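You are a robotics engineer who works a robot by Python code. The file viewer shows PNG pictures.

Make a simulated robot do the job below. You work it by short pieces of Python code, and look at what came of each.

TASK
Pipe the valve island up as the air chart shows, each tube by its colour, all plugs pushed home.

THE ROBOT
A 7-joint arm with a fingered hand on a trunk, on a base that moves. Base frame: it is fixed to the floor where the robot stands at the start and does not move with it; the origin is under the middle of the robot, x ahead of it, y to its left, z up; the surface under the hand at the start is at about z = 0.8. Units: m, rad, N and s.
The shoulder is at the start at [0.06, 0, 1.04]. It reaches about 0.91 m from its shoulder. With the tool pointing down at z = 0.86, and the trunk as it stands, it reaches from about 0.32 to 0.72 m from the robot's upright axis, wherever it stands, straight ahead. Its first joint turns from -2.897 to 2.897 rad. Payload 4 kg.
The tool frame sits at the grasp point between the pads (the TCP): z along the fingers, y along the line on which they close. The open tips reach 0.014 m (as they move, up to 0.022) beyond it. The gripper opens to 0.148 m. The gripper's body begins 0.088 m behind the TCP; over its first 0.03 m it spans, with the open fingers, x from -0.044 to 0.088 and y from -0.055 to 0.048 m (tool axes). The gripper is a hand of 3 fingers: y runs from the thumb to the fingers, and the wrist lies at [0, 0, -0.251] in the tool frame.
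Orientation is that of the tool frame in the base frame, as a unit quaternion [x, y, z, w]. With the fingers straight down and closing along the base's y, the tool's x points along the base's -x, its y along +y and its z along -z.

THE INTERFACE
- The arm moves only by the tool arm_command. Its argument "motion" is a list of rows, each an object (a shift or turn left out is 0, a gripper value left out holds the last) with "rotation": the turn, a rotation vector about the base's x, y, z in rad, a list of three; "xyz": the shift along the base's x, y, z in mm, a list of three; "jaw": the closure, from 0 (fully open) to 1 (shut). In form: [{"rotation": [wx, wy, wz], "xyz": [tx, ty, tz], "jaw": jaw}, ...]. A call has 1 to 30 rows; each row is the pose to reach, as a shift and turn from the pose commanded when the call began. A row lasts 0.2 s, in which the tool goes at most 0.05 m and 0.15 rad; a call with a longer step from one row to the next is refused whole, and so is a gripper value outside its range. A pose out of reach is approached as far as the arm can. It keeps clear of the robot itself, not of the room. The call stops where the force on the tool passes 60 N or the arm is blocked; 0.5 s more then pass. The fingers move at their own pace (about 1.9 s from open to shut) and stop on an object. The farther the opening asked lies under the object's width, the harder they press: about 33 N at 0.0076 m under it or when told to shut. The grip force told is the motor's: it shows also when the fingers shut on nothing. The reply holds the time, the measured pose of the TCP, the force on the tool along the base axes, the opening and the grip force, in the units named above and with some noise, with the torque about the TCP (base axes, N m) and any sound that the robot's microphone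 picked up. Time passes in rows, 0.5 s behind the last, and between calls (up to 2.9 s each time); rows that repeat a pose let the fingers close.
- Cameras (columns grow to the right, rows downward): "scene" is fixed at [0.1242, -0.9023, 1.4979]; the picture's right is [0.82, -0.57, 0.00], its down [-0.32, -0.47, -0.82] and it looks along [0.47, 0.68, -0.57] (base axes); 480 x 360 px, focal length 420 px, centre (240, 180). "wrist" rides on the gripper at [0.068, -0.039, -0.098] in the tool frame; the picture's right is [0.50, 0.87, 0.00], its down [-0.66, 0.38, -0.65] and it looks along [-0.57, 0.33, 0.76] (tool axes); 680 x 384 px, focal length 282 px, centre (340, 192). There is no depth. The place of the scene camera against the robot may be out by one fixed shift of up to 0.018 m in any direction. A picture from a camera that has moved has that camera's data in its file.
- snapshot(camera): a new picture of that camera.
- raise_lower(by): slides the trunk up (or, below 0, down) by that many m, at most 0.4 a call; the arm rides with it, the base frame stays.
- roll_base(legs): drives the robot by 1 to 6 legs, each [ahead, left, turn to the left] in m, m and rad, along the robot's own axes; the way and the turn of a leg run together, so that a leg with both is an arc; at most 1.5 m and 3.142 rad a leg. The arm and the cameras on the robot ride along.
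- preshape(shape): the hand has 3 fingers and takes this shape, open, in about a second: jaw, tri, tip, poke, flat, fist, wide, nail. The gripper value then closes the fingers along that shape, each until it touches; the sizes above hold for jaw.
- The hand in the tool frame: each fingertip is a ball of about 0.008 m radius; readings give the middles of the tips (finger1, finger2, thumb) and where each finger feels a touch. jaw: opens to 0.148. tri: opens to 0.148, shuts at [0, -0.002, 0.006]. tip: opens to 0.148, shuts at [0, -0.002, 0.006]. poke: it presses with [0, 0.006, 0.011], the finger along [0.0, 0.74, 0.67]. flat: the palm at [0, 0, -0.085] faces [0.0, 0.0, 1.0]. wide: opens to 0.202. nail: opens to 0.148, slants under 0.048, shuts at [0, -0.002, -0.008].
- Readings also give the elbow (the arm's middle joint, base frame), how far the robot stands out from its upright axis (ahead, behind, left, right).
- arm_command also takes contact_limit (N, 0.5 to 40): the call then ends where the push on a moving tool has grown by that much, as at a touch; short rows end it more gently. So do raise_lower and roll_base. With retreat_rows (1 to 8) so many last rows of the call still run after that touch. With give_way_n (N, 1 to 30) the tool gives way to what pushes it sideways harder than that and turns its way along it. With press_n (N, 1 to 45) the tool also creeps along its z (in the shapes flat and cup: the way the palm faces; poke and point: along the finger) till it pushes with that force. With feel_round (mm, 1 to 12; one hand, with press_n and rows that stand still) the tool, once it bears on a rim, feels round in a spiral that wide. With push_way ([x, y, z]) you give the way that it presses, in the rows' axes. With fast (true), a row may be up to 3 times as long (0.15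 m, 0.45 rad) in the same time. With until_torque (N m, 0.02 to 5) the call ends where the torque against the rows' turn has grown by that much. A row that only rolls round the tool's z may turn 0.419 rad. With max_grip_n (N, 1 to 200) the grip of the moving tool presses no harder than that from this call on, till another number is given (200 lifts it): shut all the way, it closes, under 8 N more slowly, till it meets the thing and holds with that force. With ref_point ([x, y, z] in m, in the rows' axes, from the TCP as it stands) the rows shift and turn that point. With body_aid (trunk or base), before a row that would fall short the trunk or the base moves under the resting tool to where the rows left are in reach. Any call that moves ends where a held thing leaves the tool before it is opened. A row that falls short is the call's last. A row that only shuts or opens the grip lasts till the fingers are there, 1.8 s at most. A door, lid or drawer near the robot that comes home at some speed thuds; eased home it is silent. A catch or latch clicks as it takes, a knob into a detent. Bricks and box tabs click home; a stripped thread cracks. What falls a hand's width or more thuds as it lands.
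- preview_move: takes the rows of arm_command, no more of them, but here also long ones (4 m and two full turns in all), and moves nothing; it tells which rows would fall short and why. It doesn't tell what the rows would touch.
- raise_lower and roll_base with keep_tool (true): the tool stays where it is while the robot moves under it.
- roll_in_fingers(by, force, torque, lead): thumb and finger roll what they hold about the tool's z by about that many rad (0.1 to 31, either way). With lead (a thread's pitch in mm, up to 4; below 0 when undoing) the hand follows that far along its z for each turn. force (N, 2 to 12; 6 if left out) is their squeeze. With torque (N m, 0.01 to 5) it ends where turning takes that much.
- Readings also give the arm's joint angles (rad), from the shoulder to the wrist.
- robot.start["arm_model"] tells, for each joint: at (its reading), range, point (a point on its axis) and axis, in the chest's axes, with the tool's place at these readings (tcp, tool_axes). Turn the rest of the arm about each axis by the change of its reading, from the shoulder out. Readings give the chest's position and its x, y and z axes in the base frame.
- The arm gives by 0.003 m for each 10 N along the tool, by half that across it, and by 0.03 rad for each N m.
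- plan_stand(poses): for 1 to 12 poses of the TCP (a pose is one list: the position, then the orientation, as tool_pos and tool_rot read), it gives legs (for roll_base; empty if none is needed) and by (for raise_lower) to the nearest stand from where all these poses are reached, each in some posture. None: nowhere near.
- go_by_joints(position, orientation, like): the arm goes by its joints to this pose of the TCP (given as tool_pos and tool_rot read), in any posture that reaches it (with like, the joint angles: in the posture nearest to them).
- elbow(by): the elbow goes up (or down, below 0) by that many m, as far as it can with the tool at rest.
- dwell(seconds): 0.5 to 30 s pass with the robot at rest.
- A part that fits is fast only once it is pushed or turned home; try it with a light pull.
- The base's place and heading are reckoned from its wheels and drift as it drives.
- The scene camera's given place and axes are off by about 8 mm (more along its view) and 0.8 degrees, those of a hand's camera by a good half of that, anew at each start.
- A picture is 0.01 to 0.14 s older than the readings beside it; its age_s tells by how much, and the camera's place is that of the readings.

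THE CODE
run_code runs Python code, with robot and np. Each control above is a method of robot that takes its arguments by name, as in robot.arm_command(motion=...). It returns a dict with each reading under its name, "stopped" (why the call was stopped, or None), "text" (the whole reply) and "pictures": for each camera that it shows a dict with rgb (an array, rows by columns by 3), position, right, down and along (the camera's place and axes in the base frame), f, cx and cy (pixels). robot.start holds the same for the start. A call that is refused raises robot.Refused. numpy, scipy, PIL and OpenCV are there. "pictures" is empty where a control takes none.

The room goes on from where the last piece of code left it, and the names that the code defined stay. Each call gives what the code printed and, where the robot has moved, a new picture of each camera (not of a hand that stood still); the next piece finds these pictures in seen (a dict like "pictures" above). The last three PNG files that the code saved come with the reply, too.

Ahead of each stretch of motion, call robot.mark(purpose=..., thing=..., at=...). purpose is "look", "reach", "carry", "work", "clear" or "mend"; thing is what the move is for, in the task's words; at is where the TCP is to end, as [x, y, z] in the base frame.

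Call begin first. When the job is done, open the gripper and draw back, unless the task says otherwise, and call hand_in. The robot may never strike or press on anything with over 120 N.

Request:
begin()

```text
The code runs in /workdir/runs/start0.
time: 0.0
tool_pos: [0.338, -0.2056, 1.13]
tool_rot: [0.0, 1.0, 0.001, 0.0]
ft_force: [-0.1, 0.4, 0.5]
ft_torque: [0.0, 0.02, -0.01]
width: 0.1476
gripper_force: 0.0
shape: jaw
fingertips: [[0.0715, 0.0407, 0.0062], [-0.0709, 0.0415, 0.0057], [-0.0003, -0.0816, 0.0061]]
joint angles: [-0.845, -0.229, -1.265, 1.716, -0.22, 1.497, -1.967]
elbow: [0.0421, -0.0736, 1.3692]
trunk travel left (down, up): [-0.475, 0.115]
robot x, y, heading: [0.0006, 0.0002, 0.001]
stands out: [0.422, 0.285, 0.312, 0.296]
chest position: [0.0009, -0.0, 1.0408]
chest axes: [[1.0, 0.0, 0.0], [0.0, 1.0, 0.0], [0.0, 0.0, 1.0]]
at 0 s; pictures: scene, wrist
```

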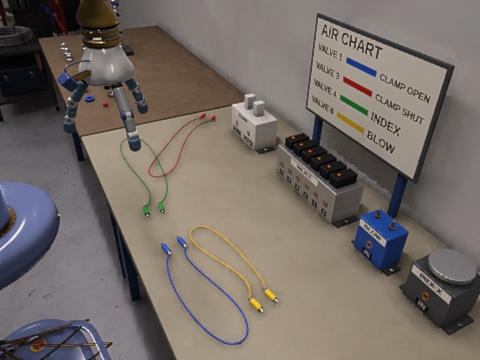

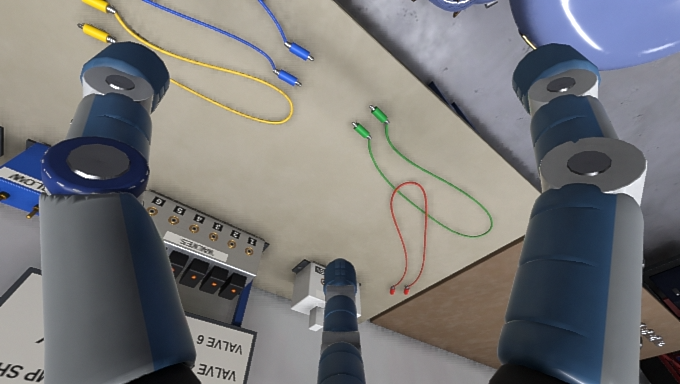

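```python
from PIL import Image
import os
print(os.getcwd())
print(robot.start.keys())
for k,v in robot.start.items():
    if k not in ('pictures','text'): print(k,v)
P=robot.start['pictures']
for c in P:
    print(c,{k:v for k,v in P[c].items() if k!='rgb'})
im=Image.fromarray(P['scene']['rgb'])
im.resize((1440,1080),Image.LANCZOS).save('s0.png')
im.crop((220,80,480,340)).resize((1300,1300),Image.LANCZOS).save('s1.png')
im=Image.fromarray(P['wrist']['rgb'])
im.resize((1700,960),Image.LANCZOS).save('w0.png')
```

```text
/workdir/runs/start0
dict_keys(['stopped', 'text', 'time', 'tool_pos', 'tool_rot', 'ft_force', 'ft_torque', 'width', 'gripper_force', 'shape', 'fingertips', 'joint angles', 'elbow', 'trunk travel left (down, up)', 'robot x, y, heading', 'stands out', 'chest position', 'chest axes', 'pictures', 'arm_model'])
stopped None
time 0.0
tool_pos [0.338, -0.2056, 1.13]
tool_rot [0.0, 1.0, 0.001, 0.0]
ft_force [-0.1, 0.4, 0.5]
ft_torque [0.0, 0.02, -0.01]
width 0.1476
gripper_force 0.0
shape jaw
fingertips [[0.0715, 0.0407, 0.0062], [-0.0709, 0.0415, 0.0057], [-0.0003, -0.0816, 0.0061]]
joint angles [-0.845, -0.229, -1.265, 1.716, -0.22, 1.497, -1.967]
elbow [0.0421, -0.0736, 1.3692]
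trunk travel left (down, up) [-0.475, 0.115]
robot x, y, heading [0.0006, 0.0002, 0.001]
stands out [0.422, 0.285, 0.312, 0.296]
chest position [0.0009, -0.0, 1.0408]
chest axes [[1.0, 0.0, 0.0], [0.0, 1.0, 0.0], [0.0, 0.0, 1.0]]
arm_model {'at': [-0.84456, -0.22916, -1.26536, 1.71636, -0.21904, 1.49697, -1.96751], 'range': [[-2.86234, 2.86234], [-1.46608, 2.05949], [-2.56563, 2.56563], [0.03491, 2.56563], [-2.86234, 2.86234], [-2.00713, 2.00713], [-3.00197, 3.00197]], 'point': [[0.06, 0.0, -0.1617], [0.06, 0.0, 0.0002], [0.0448, -0.0172, 0.0985], [0.0424, -0.0723, 0.3305], [0.1369, -0.1205, 0.3584], [0.3392, -0.2053, 0.3422], [0.3392, -0.2053, 0.2722]], 'axis': [[0.0, 0.0, -1.0], [-0.7477, 0.664, 0.0], [-0.1509, -0.1699, 0.9738], [0.3919, 0.8941, 0.2167], [0.9198, -0.3853, -0.0737], [0.3864, 0.9224, -0.0001], [0.0, -0.0001, -1.0]], 'slides': [False, False, False, False, False, False, False], 'tcp': [0.3392, -0.2053, 0.0915], 'tool_axes': [[-1.0, 0.0, 0.0], [0.0, 1.0, -0.0001], [0.0, -0.0001, -1.0]]}
scene {'position': array([ 0.1242, -0.9023,  1.4979]), 'right': array([ 0.8224, -0.569 ,  0.    ]), 'down': array([-0.3249, -0.4696, -0.8209]), 'along': array([ 0.4671,  0.6751, -0.5711]), 'f': 419.9, 'cx': 240.0, 'cy': 180.0, 'age_s': 0.027}
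wrist {'position': array([ 0.2697, -0.2434,  1.229 ]), 'right': array([-0.5002,  0.8659, -0.0022]), 'down': array([0.6543, 0.3797, 0.6539]), 'along': array([ 0.5671,  0.3256, -0.7566]), 'f': 282.5, 'cx': 340.0, 'cy': 192.0, 'age_s': 0.025}
at 0 s; pictures: s0.png, s1.png, w0.png
```

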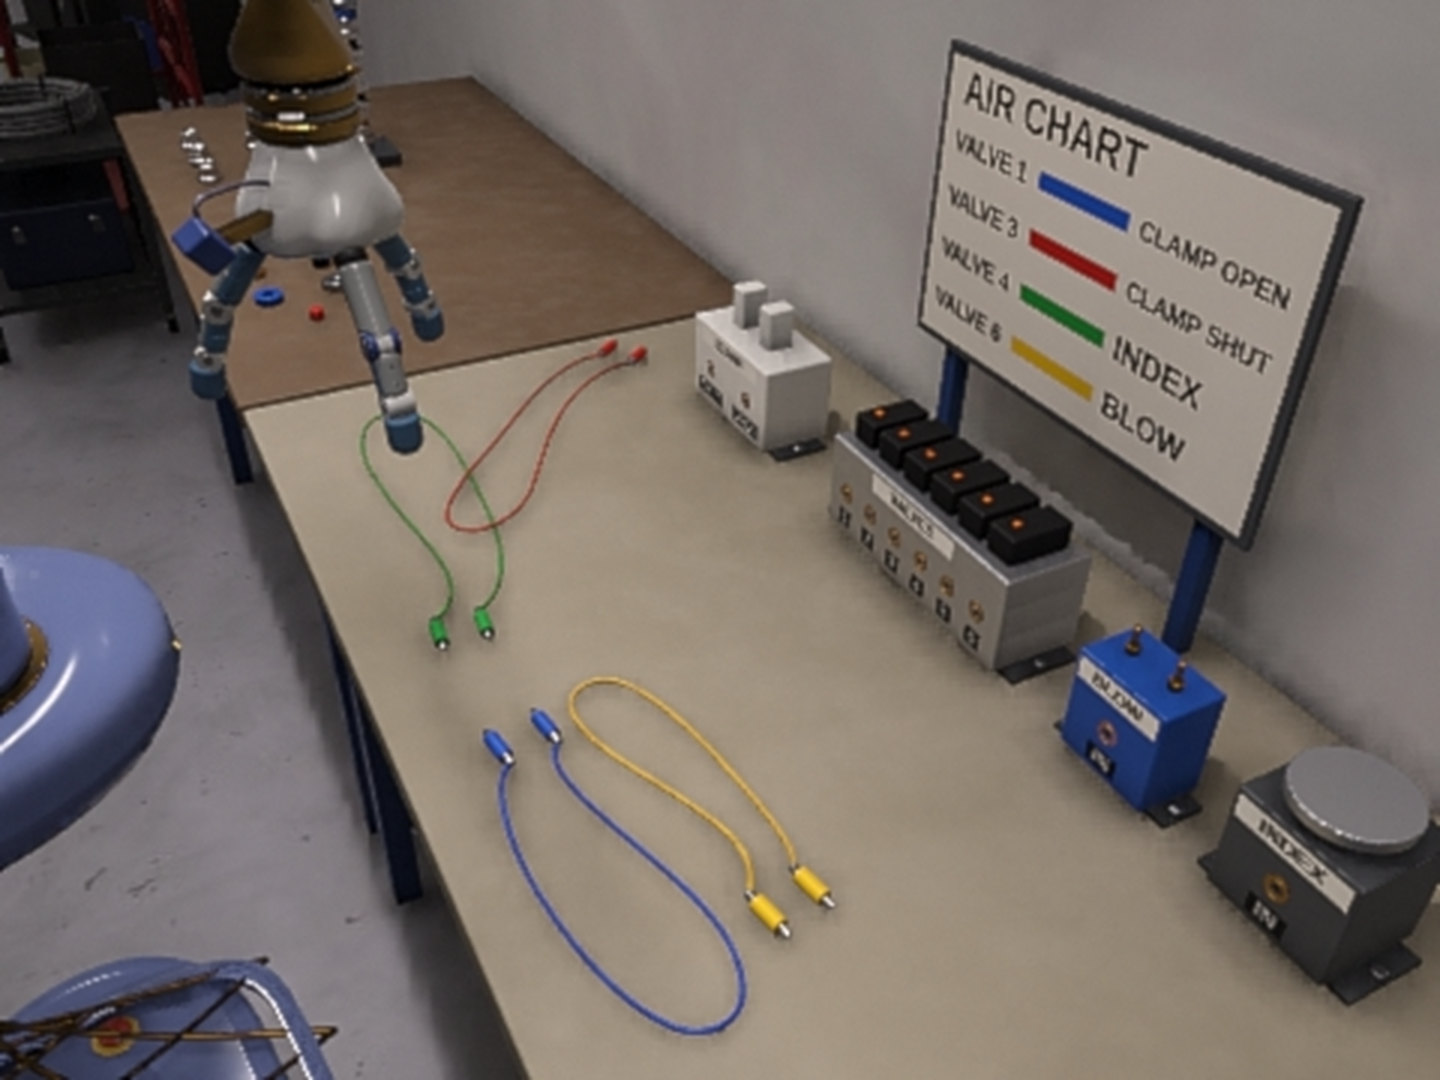

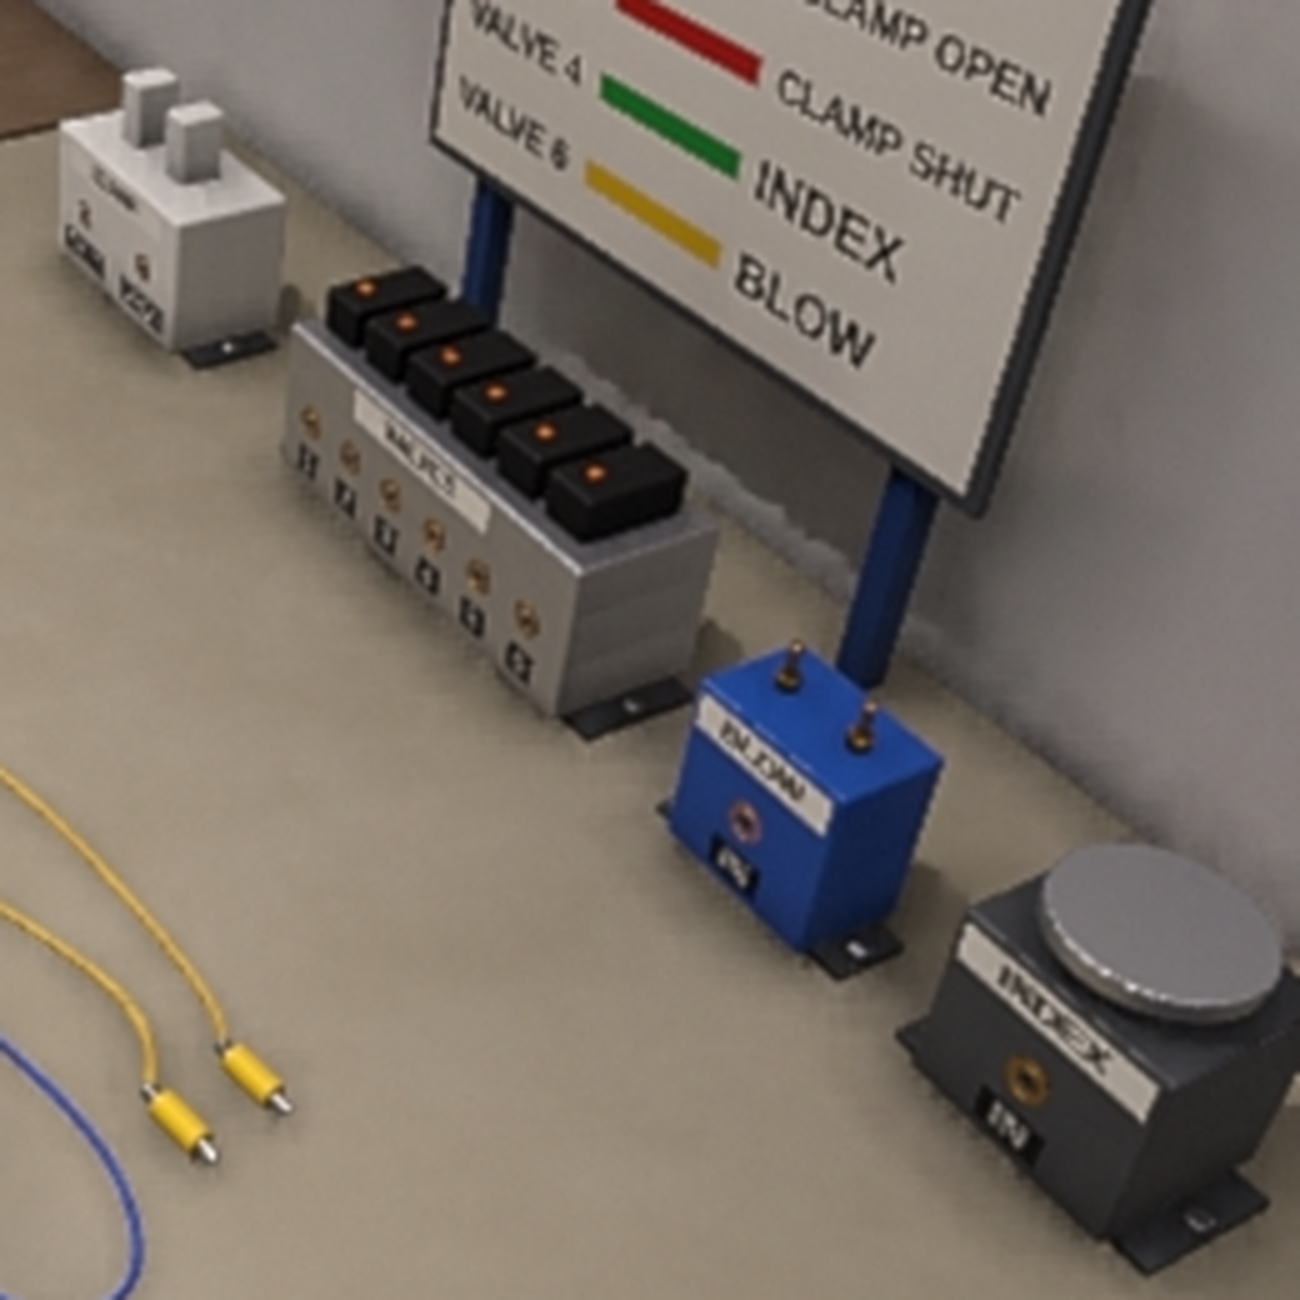

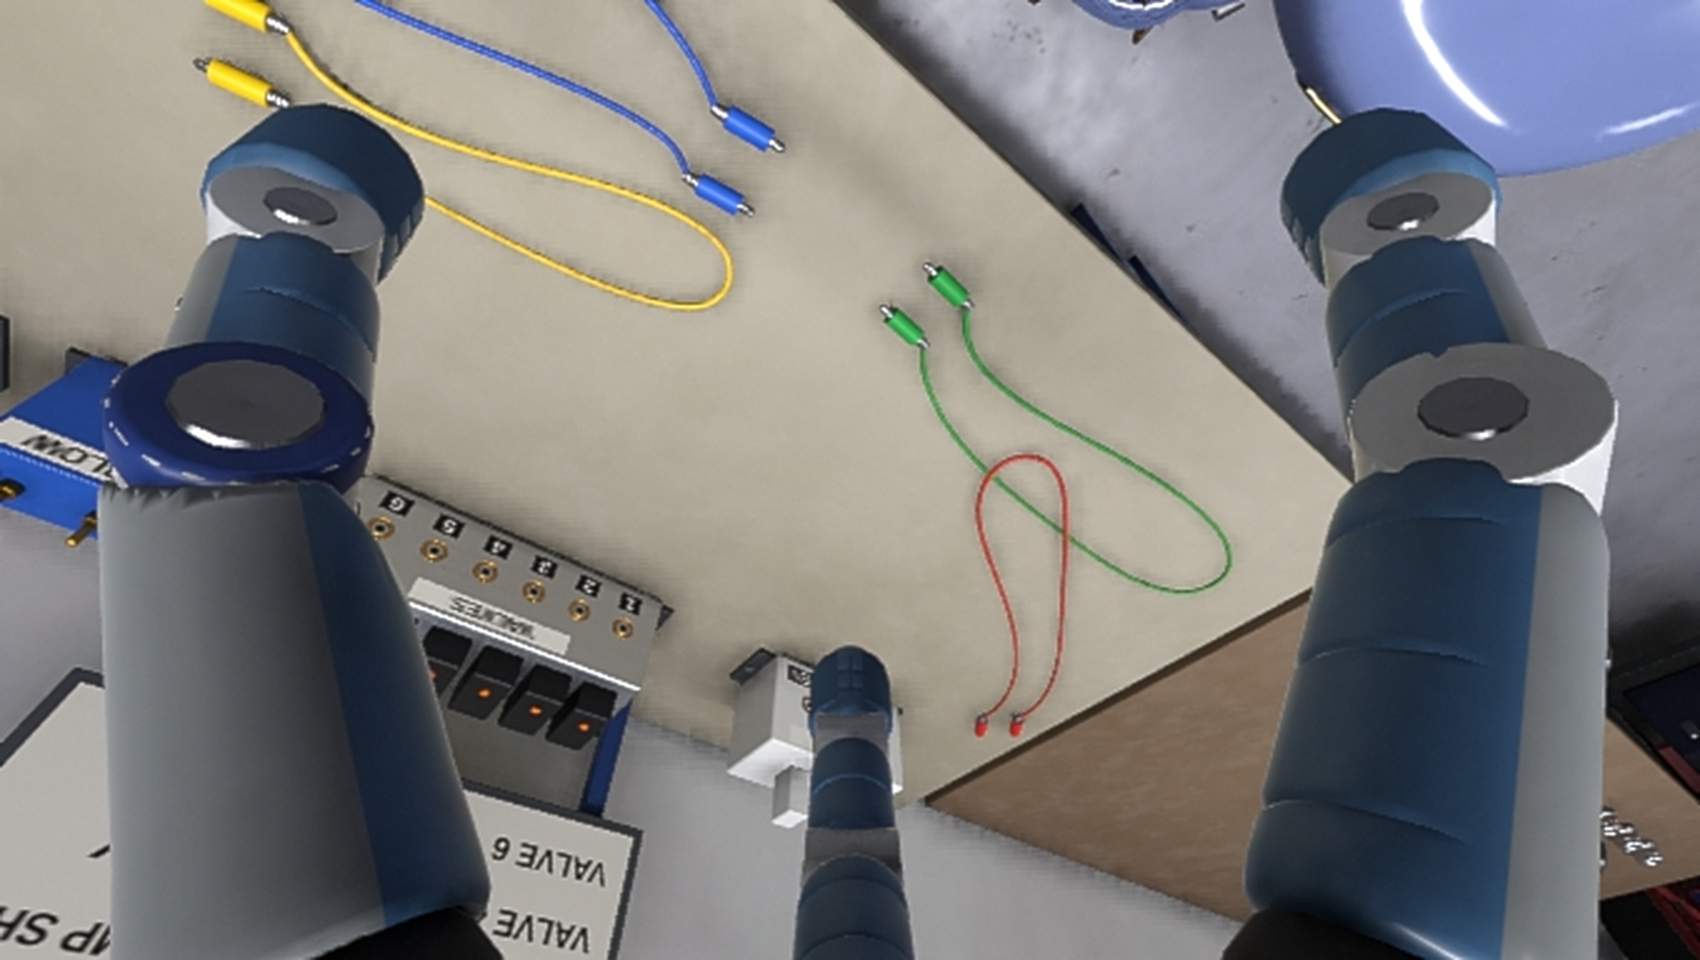

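```python
import cv2
from scipy.spatial.transform import Rotation as Rot
np.set_printoptions(precision=4,suppress=True,linewidth=150)
def snap(cam,n=6):
    ims=[];ps=[]
    for i in range(n):
        r=robot.snapshot(camera=cam); p=r['pictures'][cam]; ims.append(p['rgb'].astype(float)); ps.append(p)
    q=dict(p); q['rgb']=np.clip(np.mean(ims,0)+.5,0,255).astype(np.uint8)
    for k in ('position','right','down','along'): q[k]=np.mean([x[k] for x in ps],0)
    q['r']={k:v for k,v in r.items() if k!='pictures'}
    return q
def ray(p,u,v):
    d=p['along']+p['right']*(u-p['cx'])/p['f']+p['down']*(v-p['cy'])/p['f']
    return np.array(p['position']),d/np.linalg.norm(d)
def proj(p,X):
    d=np.array(X)-p['position']; z=d@p['along']
    return np.stack([p['cx']+p['f']*(d@p['right'])/z,p['cy']+p['f']*(d@p['down'])/z],-1)
def onz(p,u,v,z):
    o,d=ray(p,u,v); return o+d*(z-o[2])/d[2]
def tri(obs):
    A=np.zeros((3,3));b=np.zeros(3)
    for p,u,v in obs:
        o,d=ray(p,u,v);M=np.eye(3)-np.outer(d,d);A+=M;b+=M@o
    X=np.linalg.solve(A,b)
    return X,[np.round(proj(p,X)-[u,v],1) for p,u,v in obs]
def crop(p,box,s,name,grid=10):
    x0,y0,x1,y1=box
    im=Image.fromarray(p['rgb']).crop(box).resize(((x1-x0)*s,(y1-y0)*s),Image.BICUBIC)
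    a=np.array(im)
    if grid:
        for x in range((x0//grid+1)*grid,x1,grid):
            cv2.line(a,((x-x0)*s,0),((x-x0)*s,8),(255,255,0),1); cv2.putText(a,str(x),((x-x0)*s-12,22),0,0.4,(255,255,0),1)
        for y in range((y0//grid+1)*grid,y1,grid):
            cv2.line(a,(0,(y-y0)*s),(8,(y-y0)*s),(255,255,0),1); cv2.putText(a,str(y),(10,(y-y0)*s+4),0,0.4,(255,255,0),1)
    Image.fromarray(a).save(name); return a
S0=snap('scene',8);W0=snap('wrist',8)
print(S0['r']['time'],W0['r']['text'])
pts={'blueA':((498,747),(748,128)),'blueB':((545,724),(719,194)),'greenA':((439,633),(947,286)),'greenB':((484,622),(904,326)),
'yelB':((812,884),(238,81)),'redA':((608,347),(1017,725)),'redB':((638,353),(981,725)),
'v1':((847,493),(622,628)),'v2':((870,514),(579,609)),'v3':((894,536),(533,591)),'v4':((920,561),(485,571)),'v5':((947,586),(433,550)),'v6':((976,612),(380,527))}
for k,(a,b) in pts.items():
    print(k,*tri([(S0,a[0]/3,a[1]/3),(W0,b[0]/2.5,b[1]/2.5)]))
crop(S0,(220,85,300,160),14,'a.png');
crop(S0,(140,220,300,330),9,'b.png');
crop(W0,(60,0,420,150),5,'c.png');
```

```text
Traceback (most recent call last):
  File "code2", line 38, in <module>
    print(S0['r']['time'],W0['r']['text'])
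          ~~~~~~~^^^^^^^^
KeyError: 'time'
at 0 s; pictures: none, as the robot has not moved
```

```python
print(S0['r'],W0['r'])
pts={'blueA':((498,747),(748,128)),'blueB':((545,724),(719,194)),'greenA':((439,633),(947,286)),'greenB':((484,622),(904,326)),
'yelB':((812,884),(238,81)),'redA':((608,347),(1017,725)),'redB':((638,353),(981,725)),
'v1':((847,493),(622,628)),'v2':((870,514),(579,609)),'v3':((894,536),(533,591)),'v4':((920,561),(485,571)),'v5':((947,586),(433,550)),'v6':((976,612),(380,527))}
for k,(a,b) in pts.items():
    print(k,*tri([(S0,a[0]/3,a[1]/3),(W0,b[0]/2.5,b[1]/2.5)]))
crop(S0,(220,85,300,160),14,'a.png');
crop(S0,(140,220,300,330),9,'b.png');
crop(W0,(60,0,420,150),5,'c.png');
```

```text
{'stopped': None, 'text': 'taken', 'taken': ''} {'stopped': None, 'text': 'taken', 'taken': ''}
blueA [ 0.3826 -0.2389  0.8277] [array([ 1.2, -0.7]), array([ 1.2, -2.2])]
blueB [ 0.4218 -0.2389  0.8299] [array([ 0.8, -0.6]), array([ 0.7, -1.4])]
greenA [ 0.3984 -0.1022  0.84  ] [array([ 1.2, -0.7]), array([ 1.4, -2.1])]
greenB [ 0.4343 -0.1099  0.8399] [array([ 0.8, -0.6]), array([ 0.8, -1.3])]
yelB [ 0.4965 -0.4737  0.8237] [array([ 0.2, -0.2]), array([ 0.2, -0.4])]
redA [0.7487 0.2244 0.8618] [array([-0.5,  2.1]), array([0.1, 3. ])]
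redB [0.7715 0.1975 0.8586] [array([-0.5,  2.2]), array([0.1, 3.1])]
v1 [ 0.7711 -0.1704  0.8731] [array([-0.3,  0.7]), array([-0.2,  1. ])]
v2 [ 0.767  -0.2075  0.8716] [array([-0.3,  0.8]), array([-0.2,  1.2])]
v3 [ 0.763  -0.2449  0.8712] [array([-0.3,  0.7]), array([-0.2,  0.9])]
v4 [ 0.76   -0.2825  0.8686] [array([-0.2,  0.4]), array([-0.1,  0.5])]
v5 [ 0.7557 -0.3208  0.8679] [array([-0.1,  0.3]), array([-0.1,  0.3])]
v6 [ 0.7525 -0.3584  0.866 ] [array([-0.1,  0.3]), array([-0.1,  0.5])]
at 0 s; pictures: a.png, b.png, c.png
```

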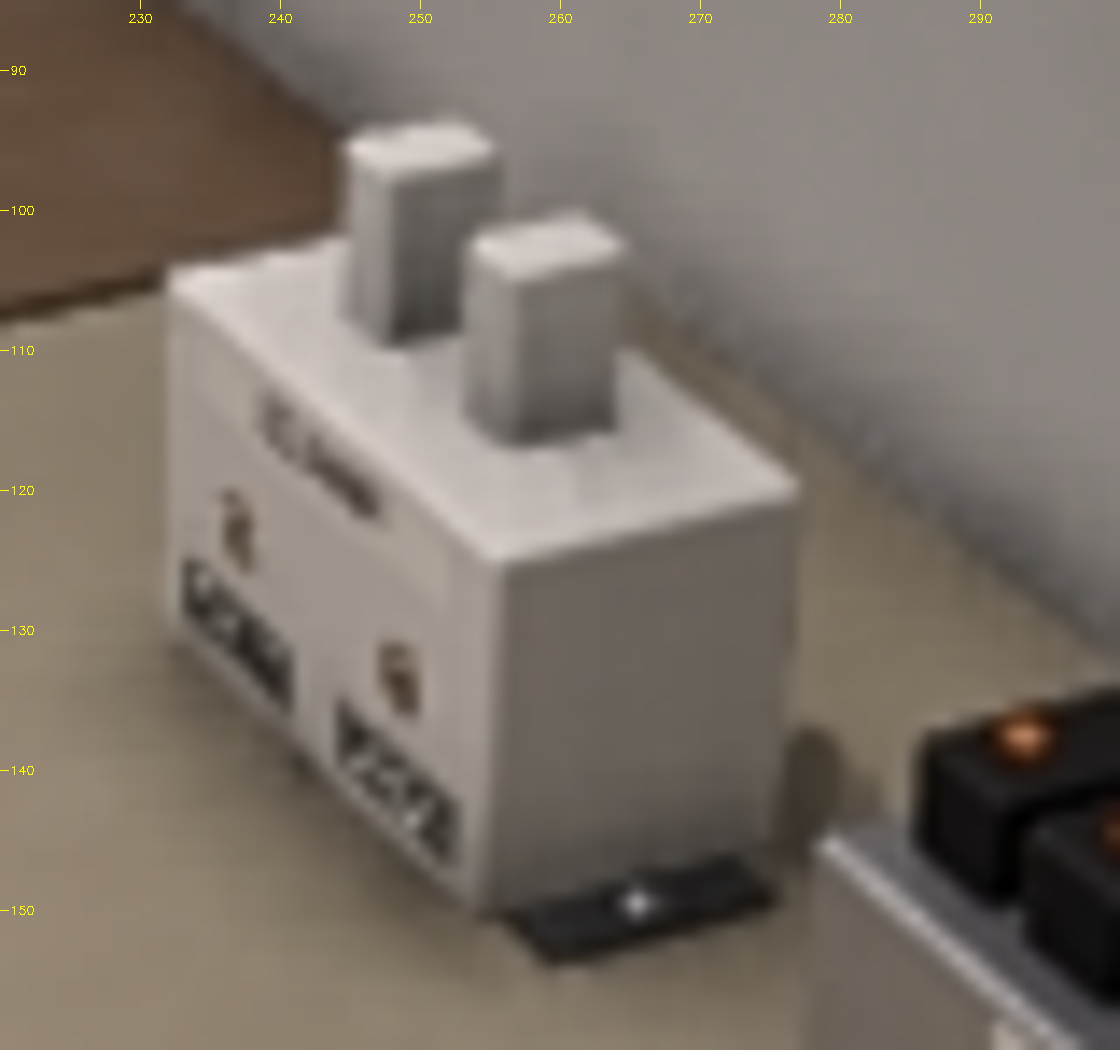

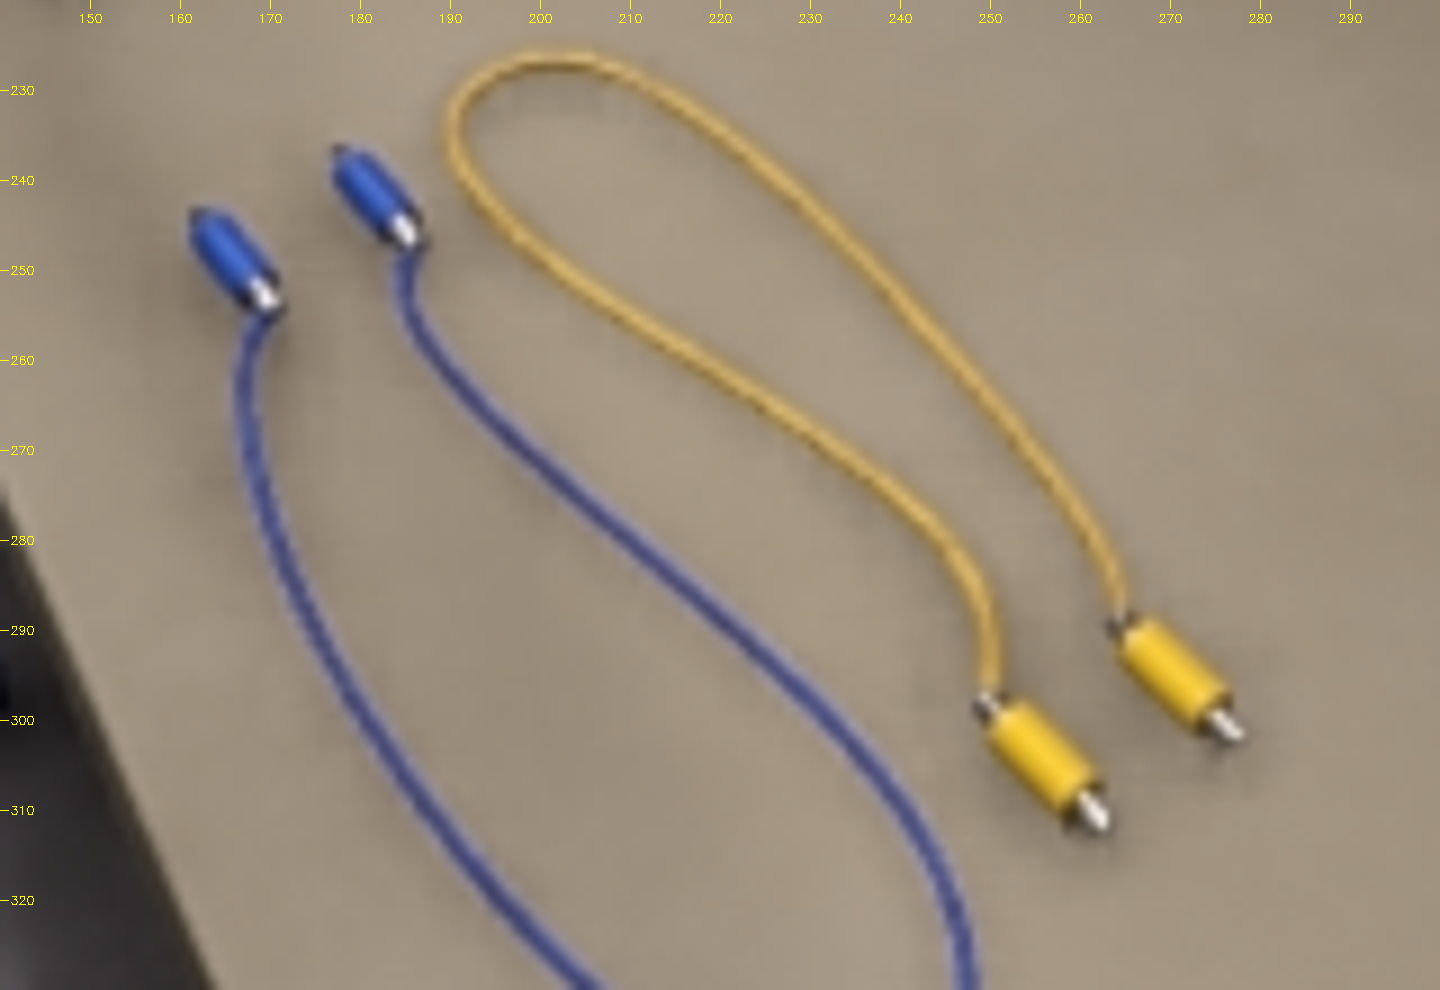

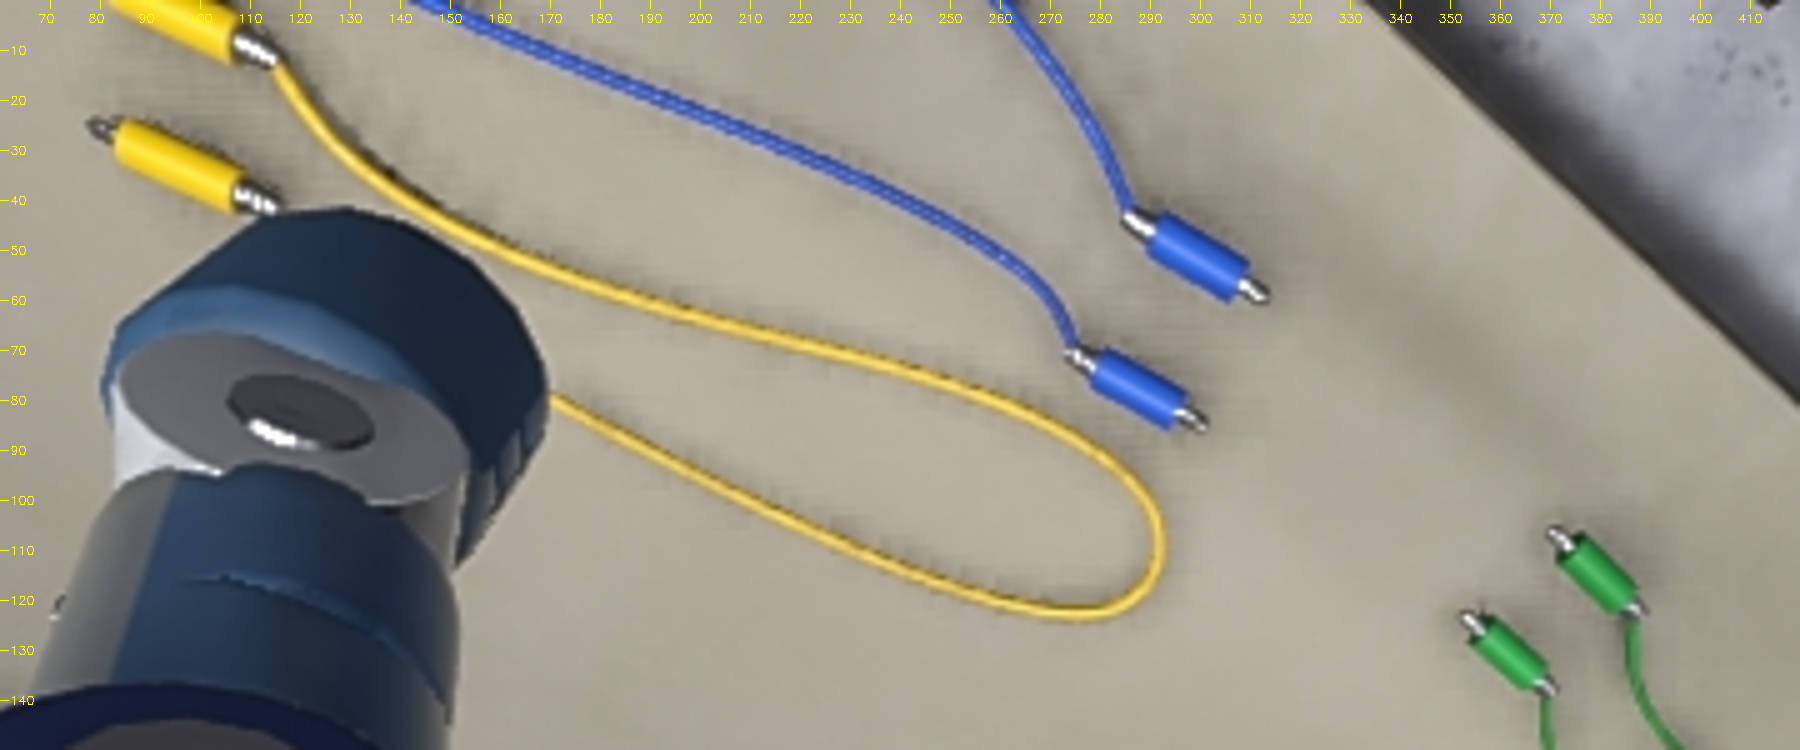

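```python
crop(S0,(270,130,420,280),9,'a.png');
crop(W0,(130,180,290,330),9,'b.png');
crop(S0,(40,0,170,160),8,'c.png');
```

```text
at 0 s; pictures: a.png, b.png, c.png
```

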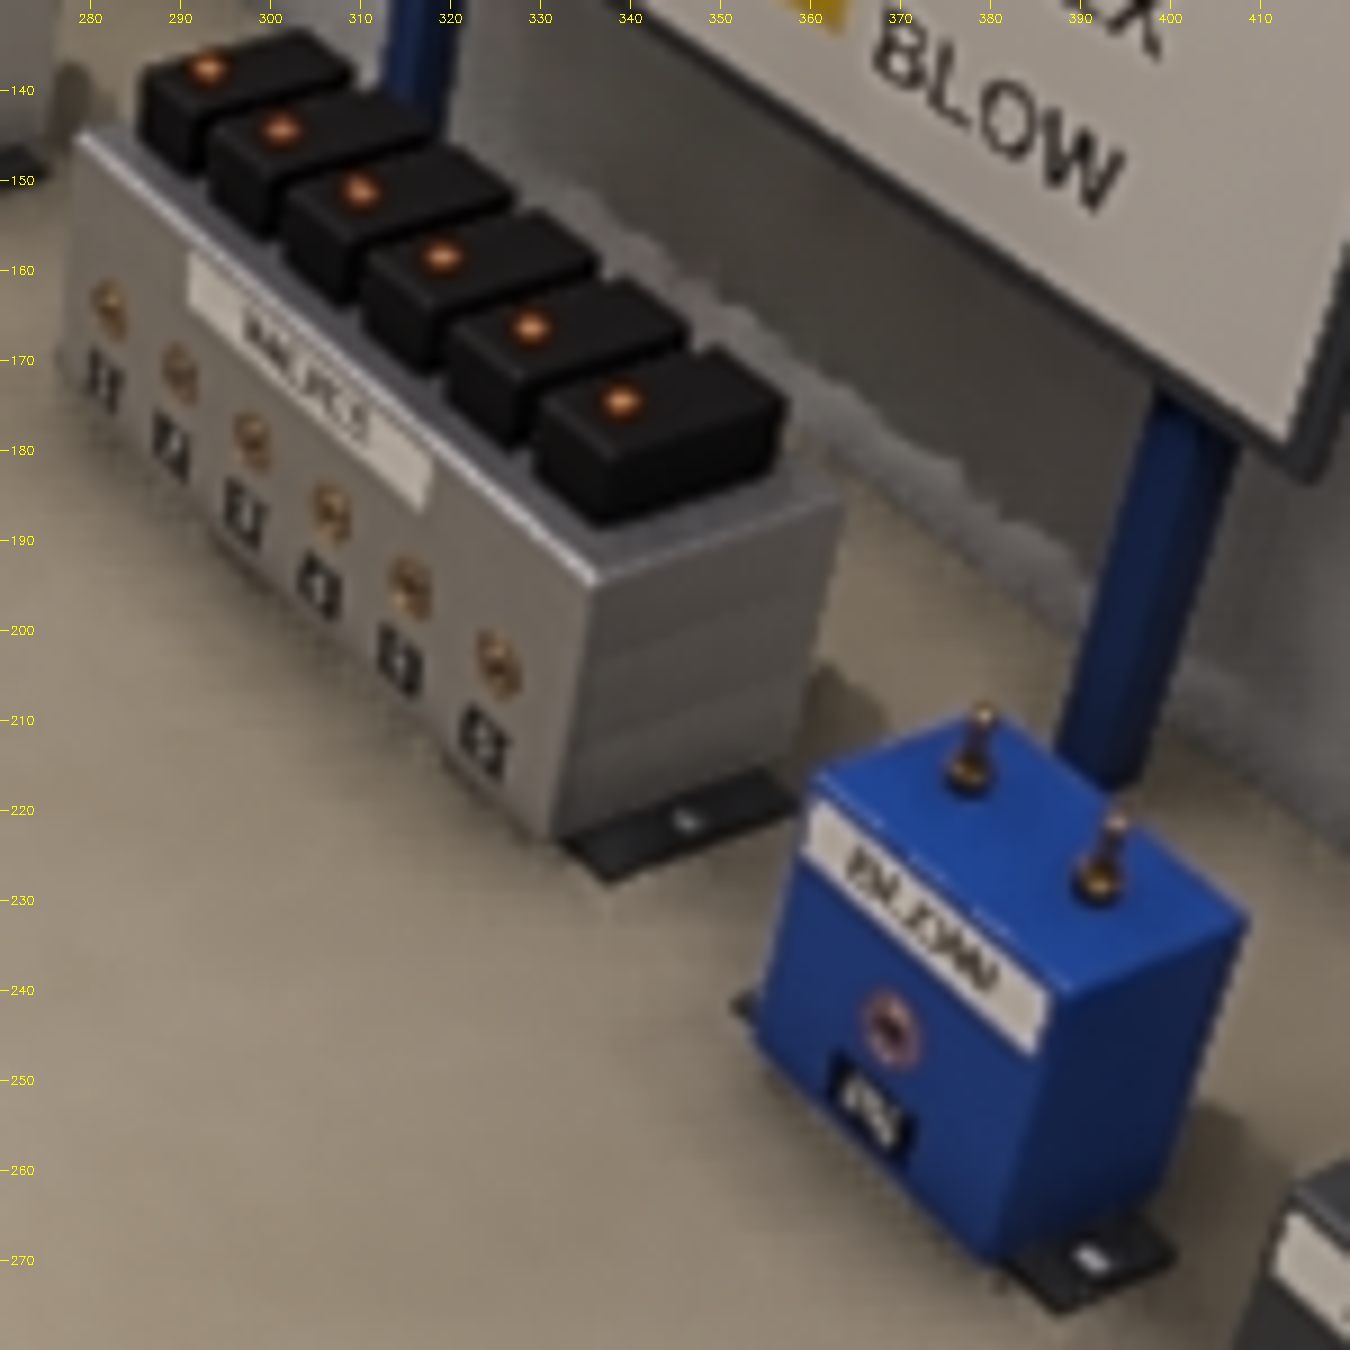

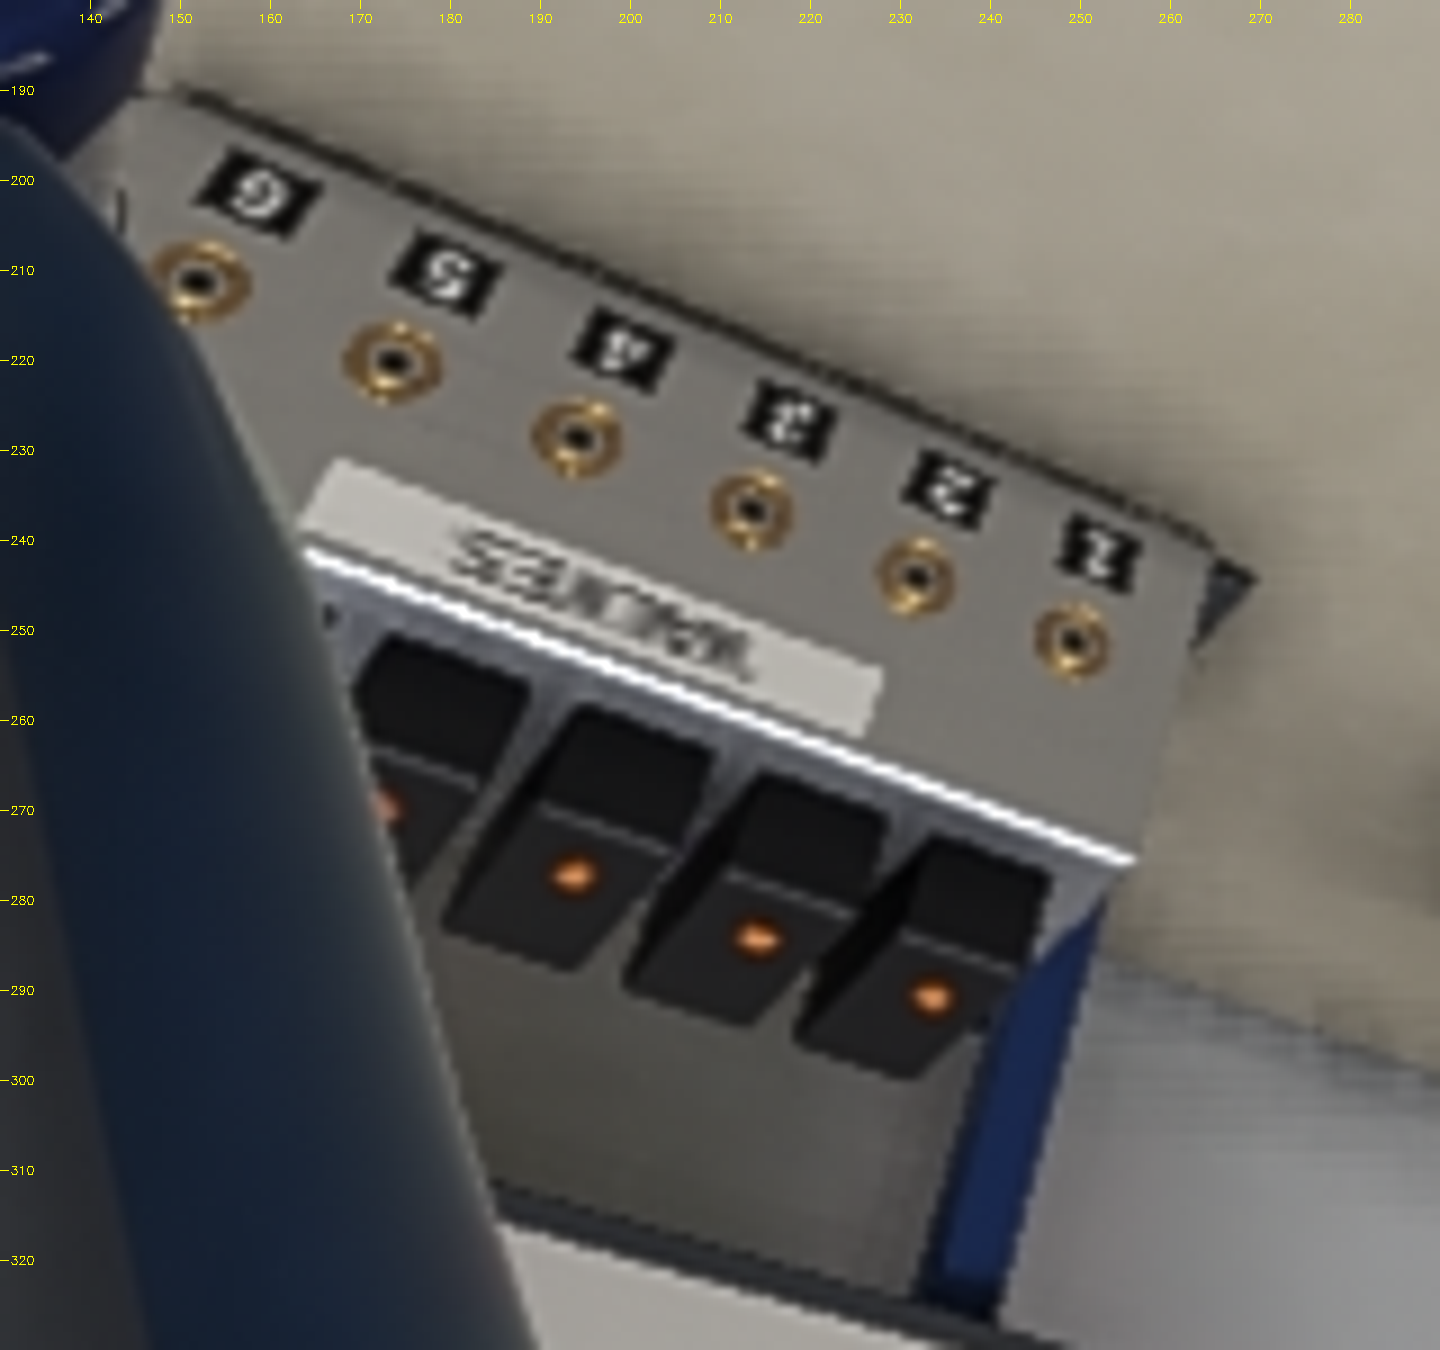

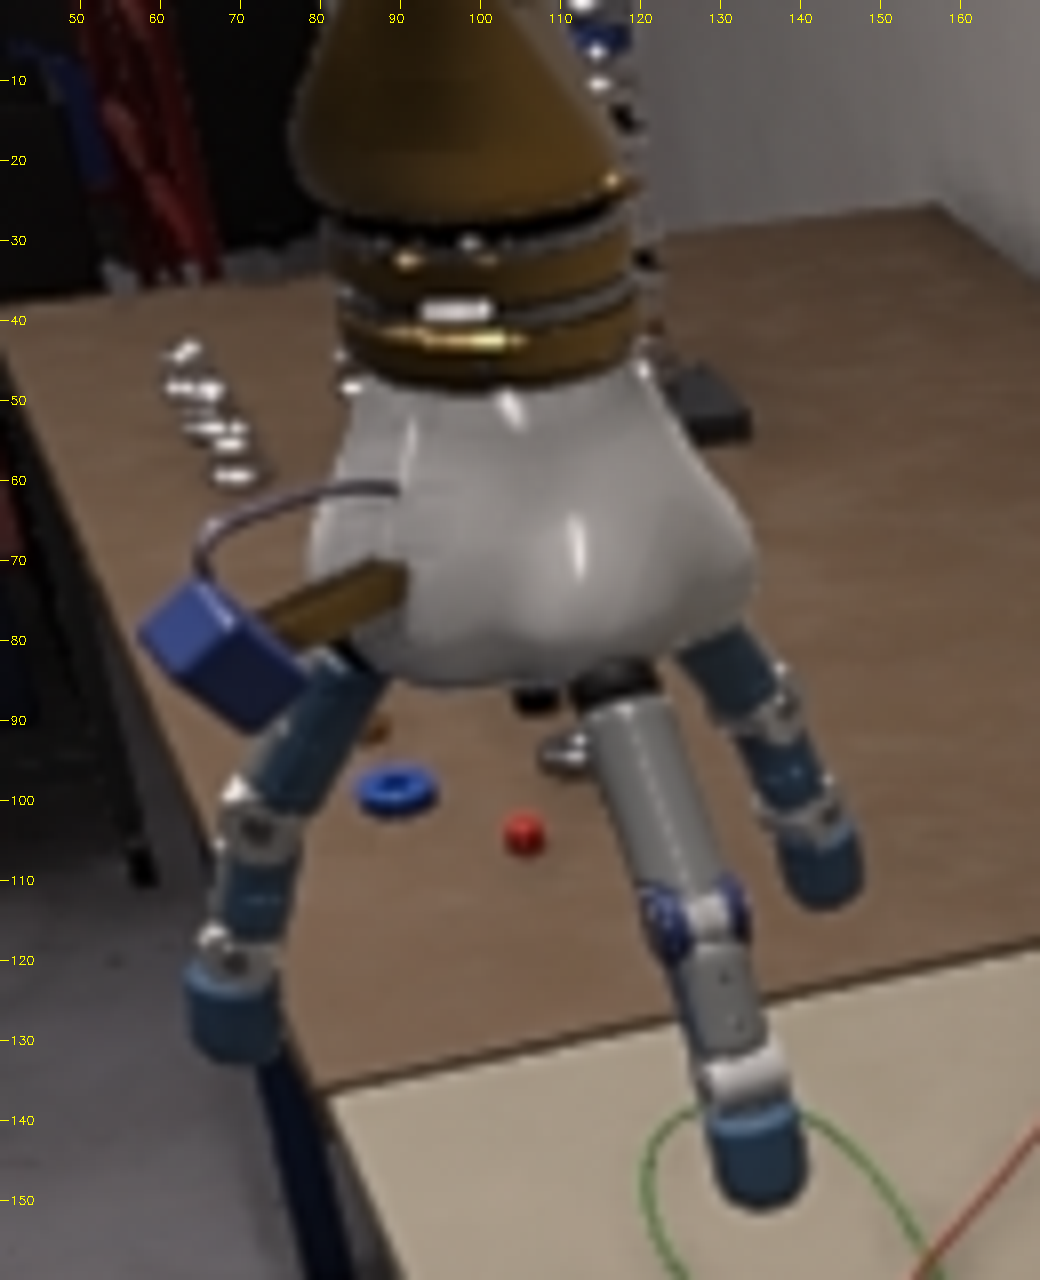

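```python
crop(S0,(70,100,230,230),9,'a.png');
crop(W0,(280,230,440,340),9,'b.png');
crop(S0,(340,195,480,345),9,'c.png');
```

```text
at 0 s; pictures: a.png, b.png, c.png
```

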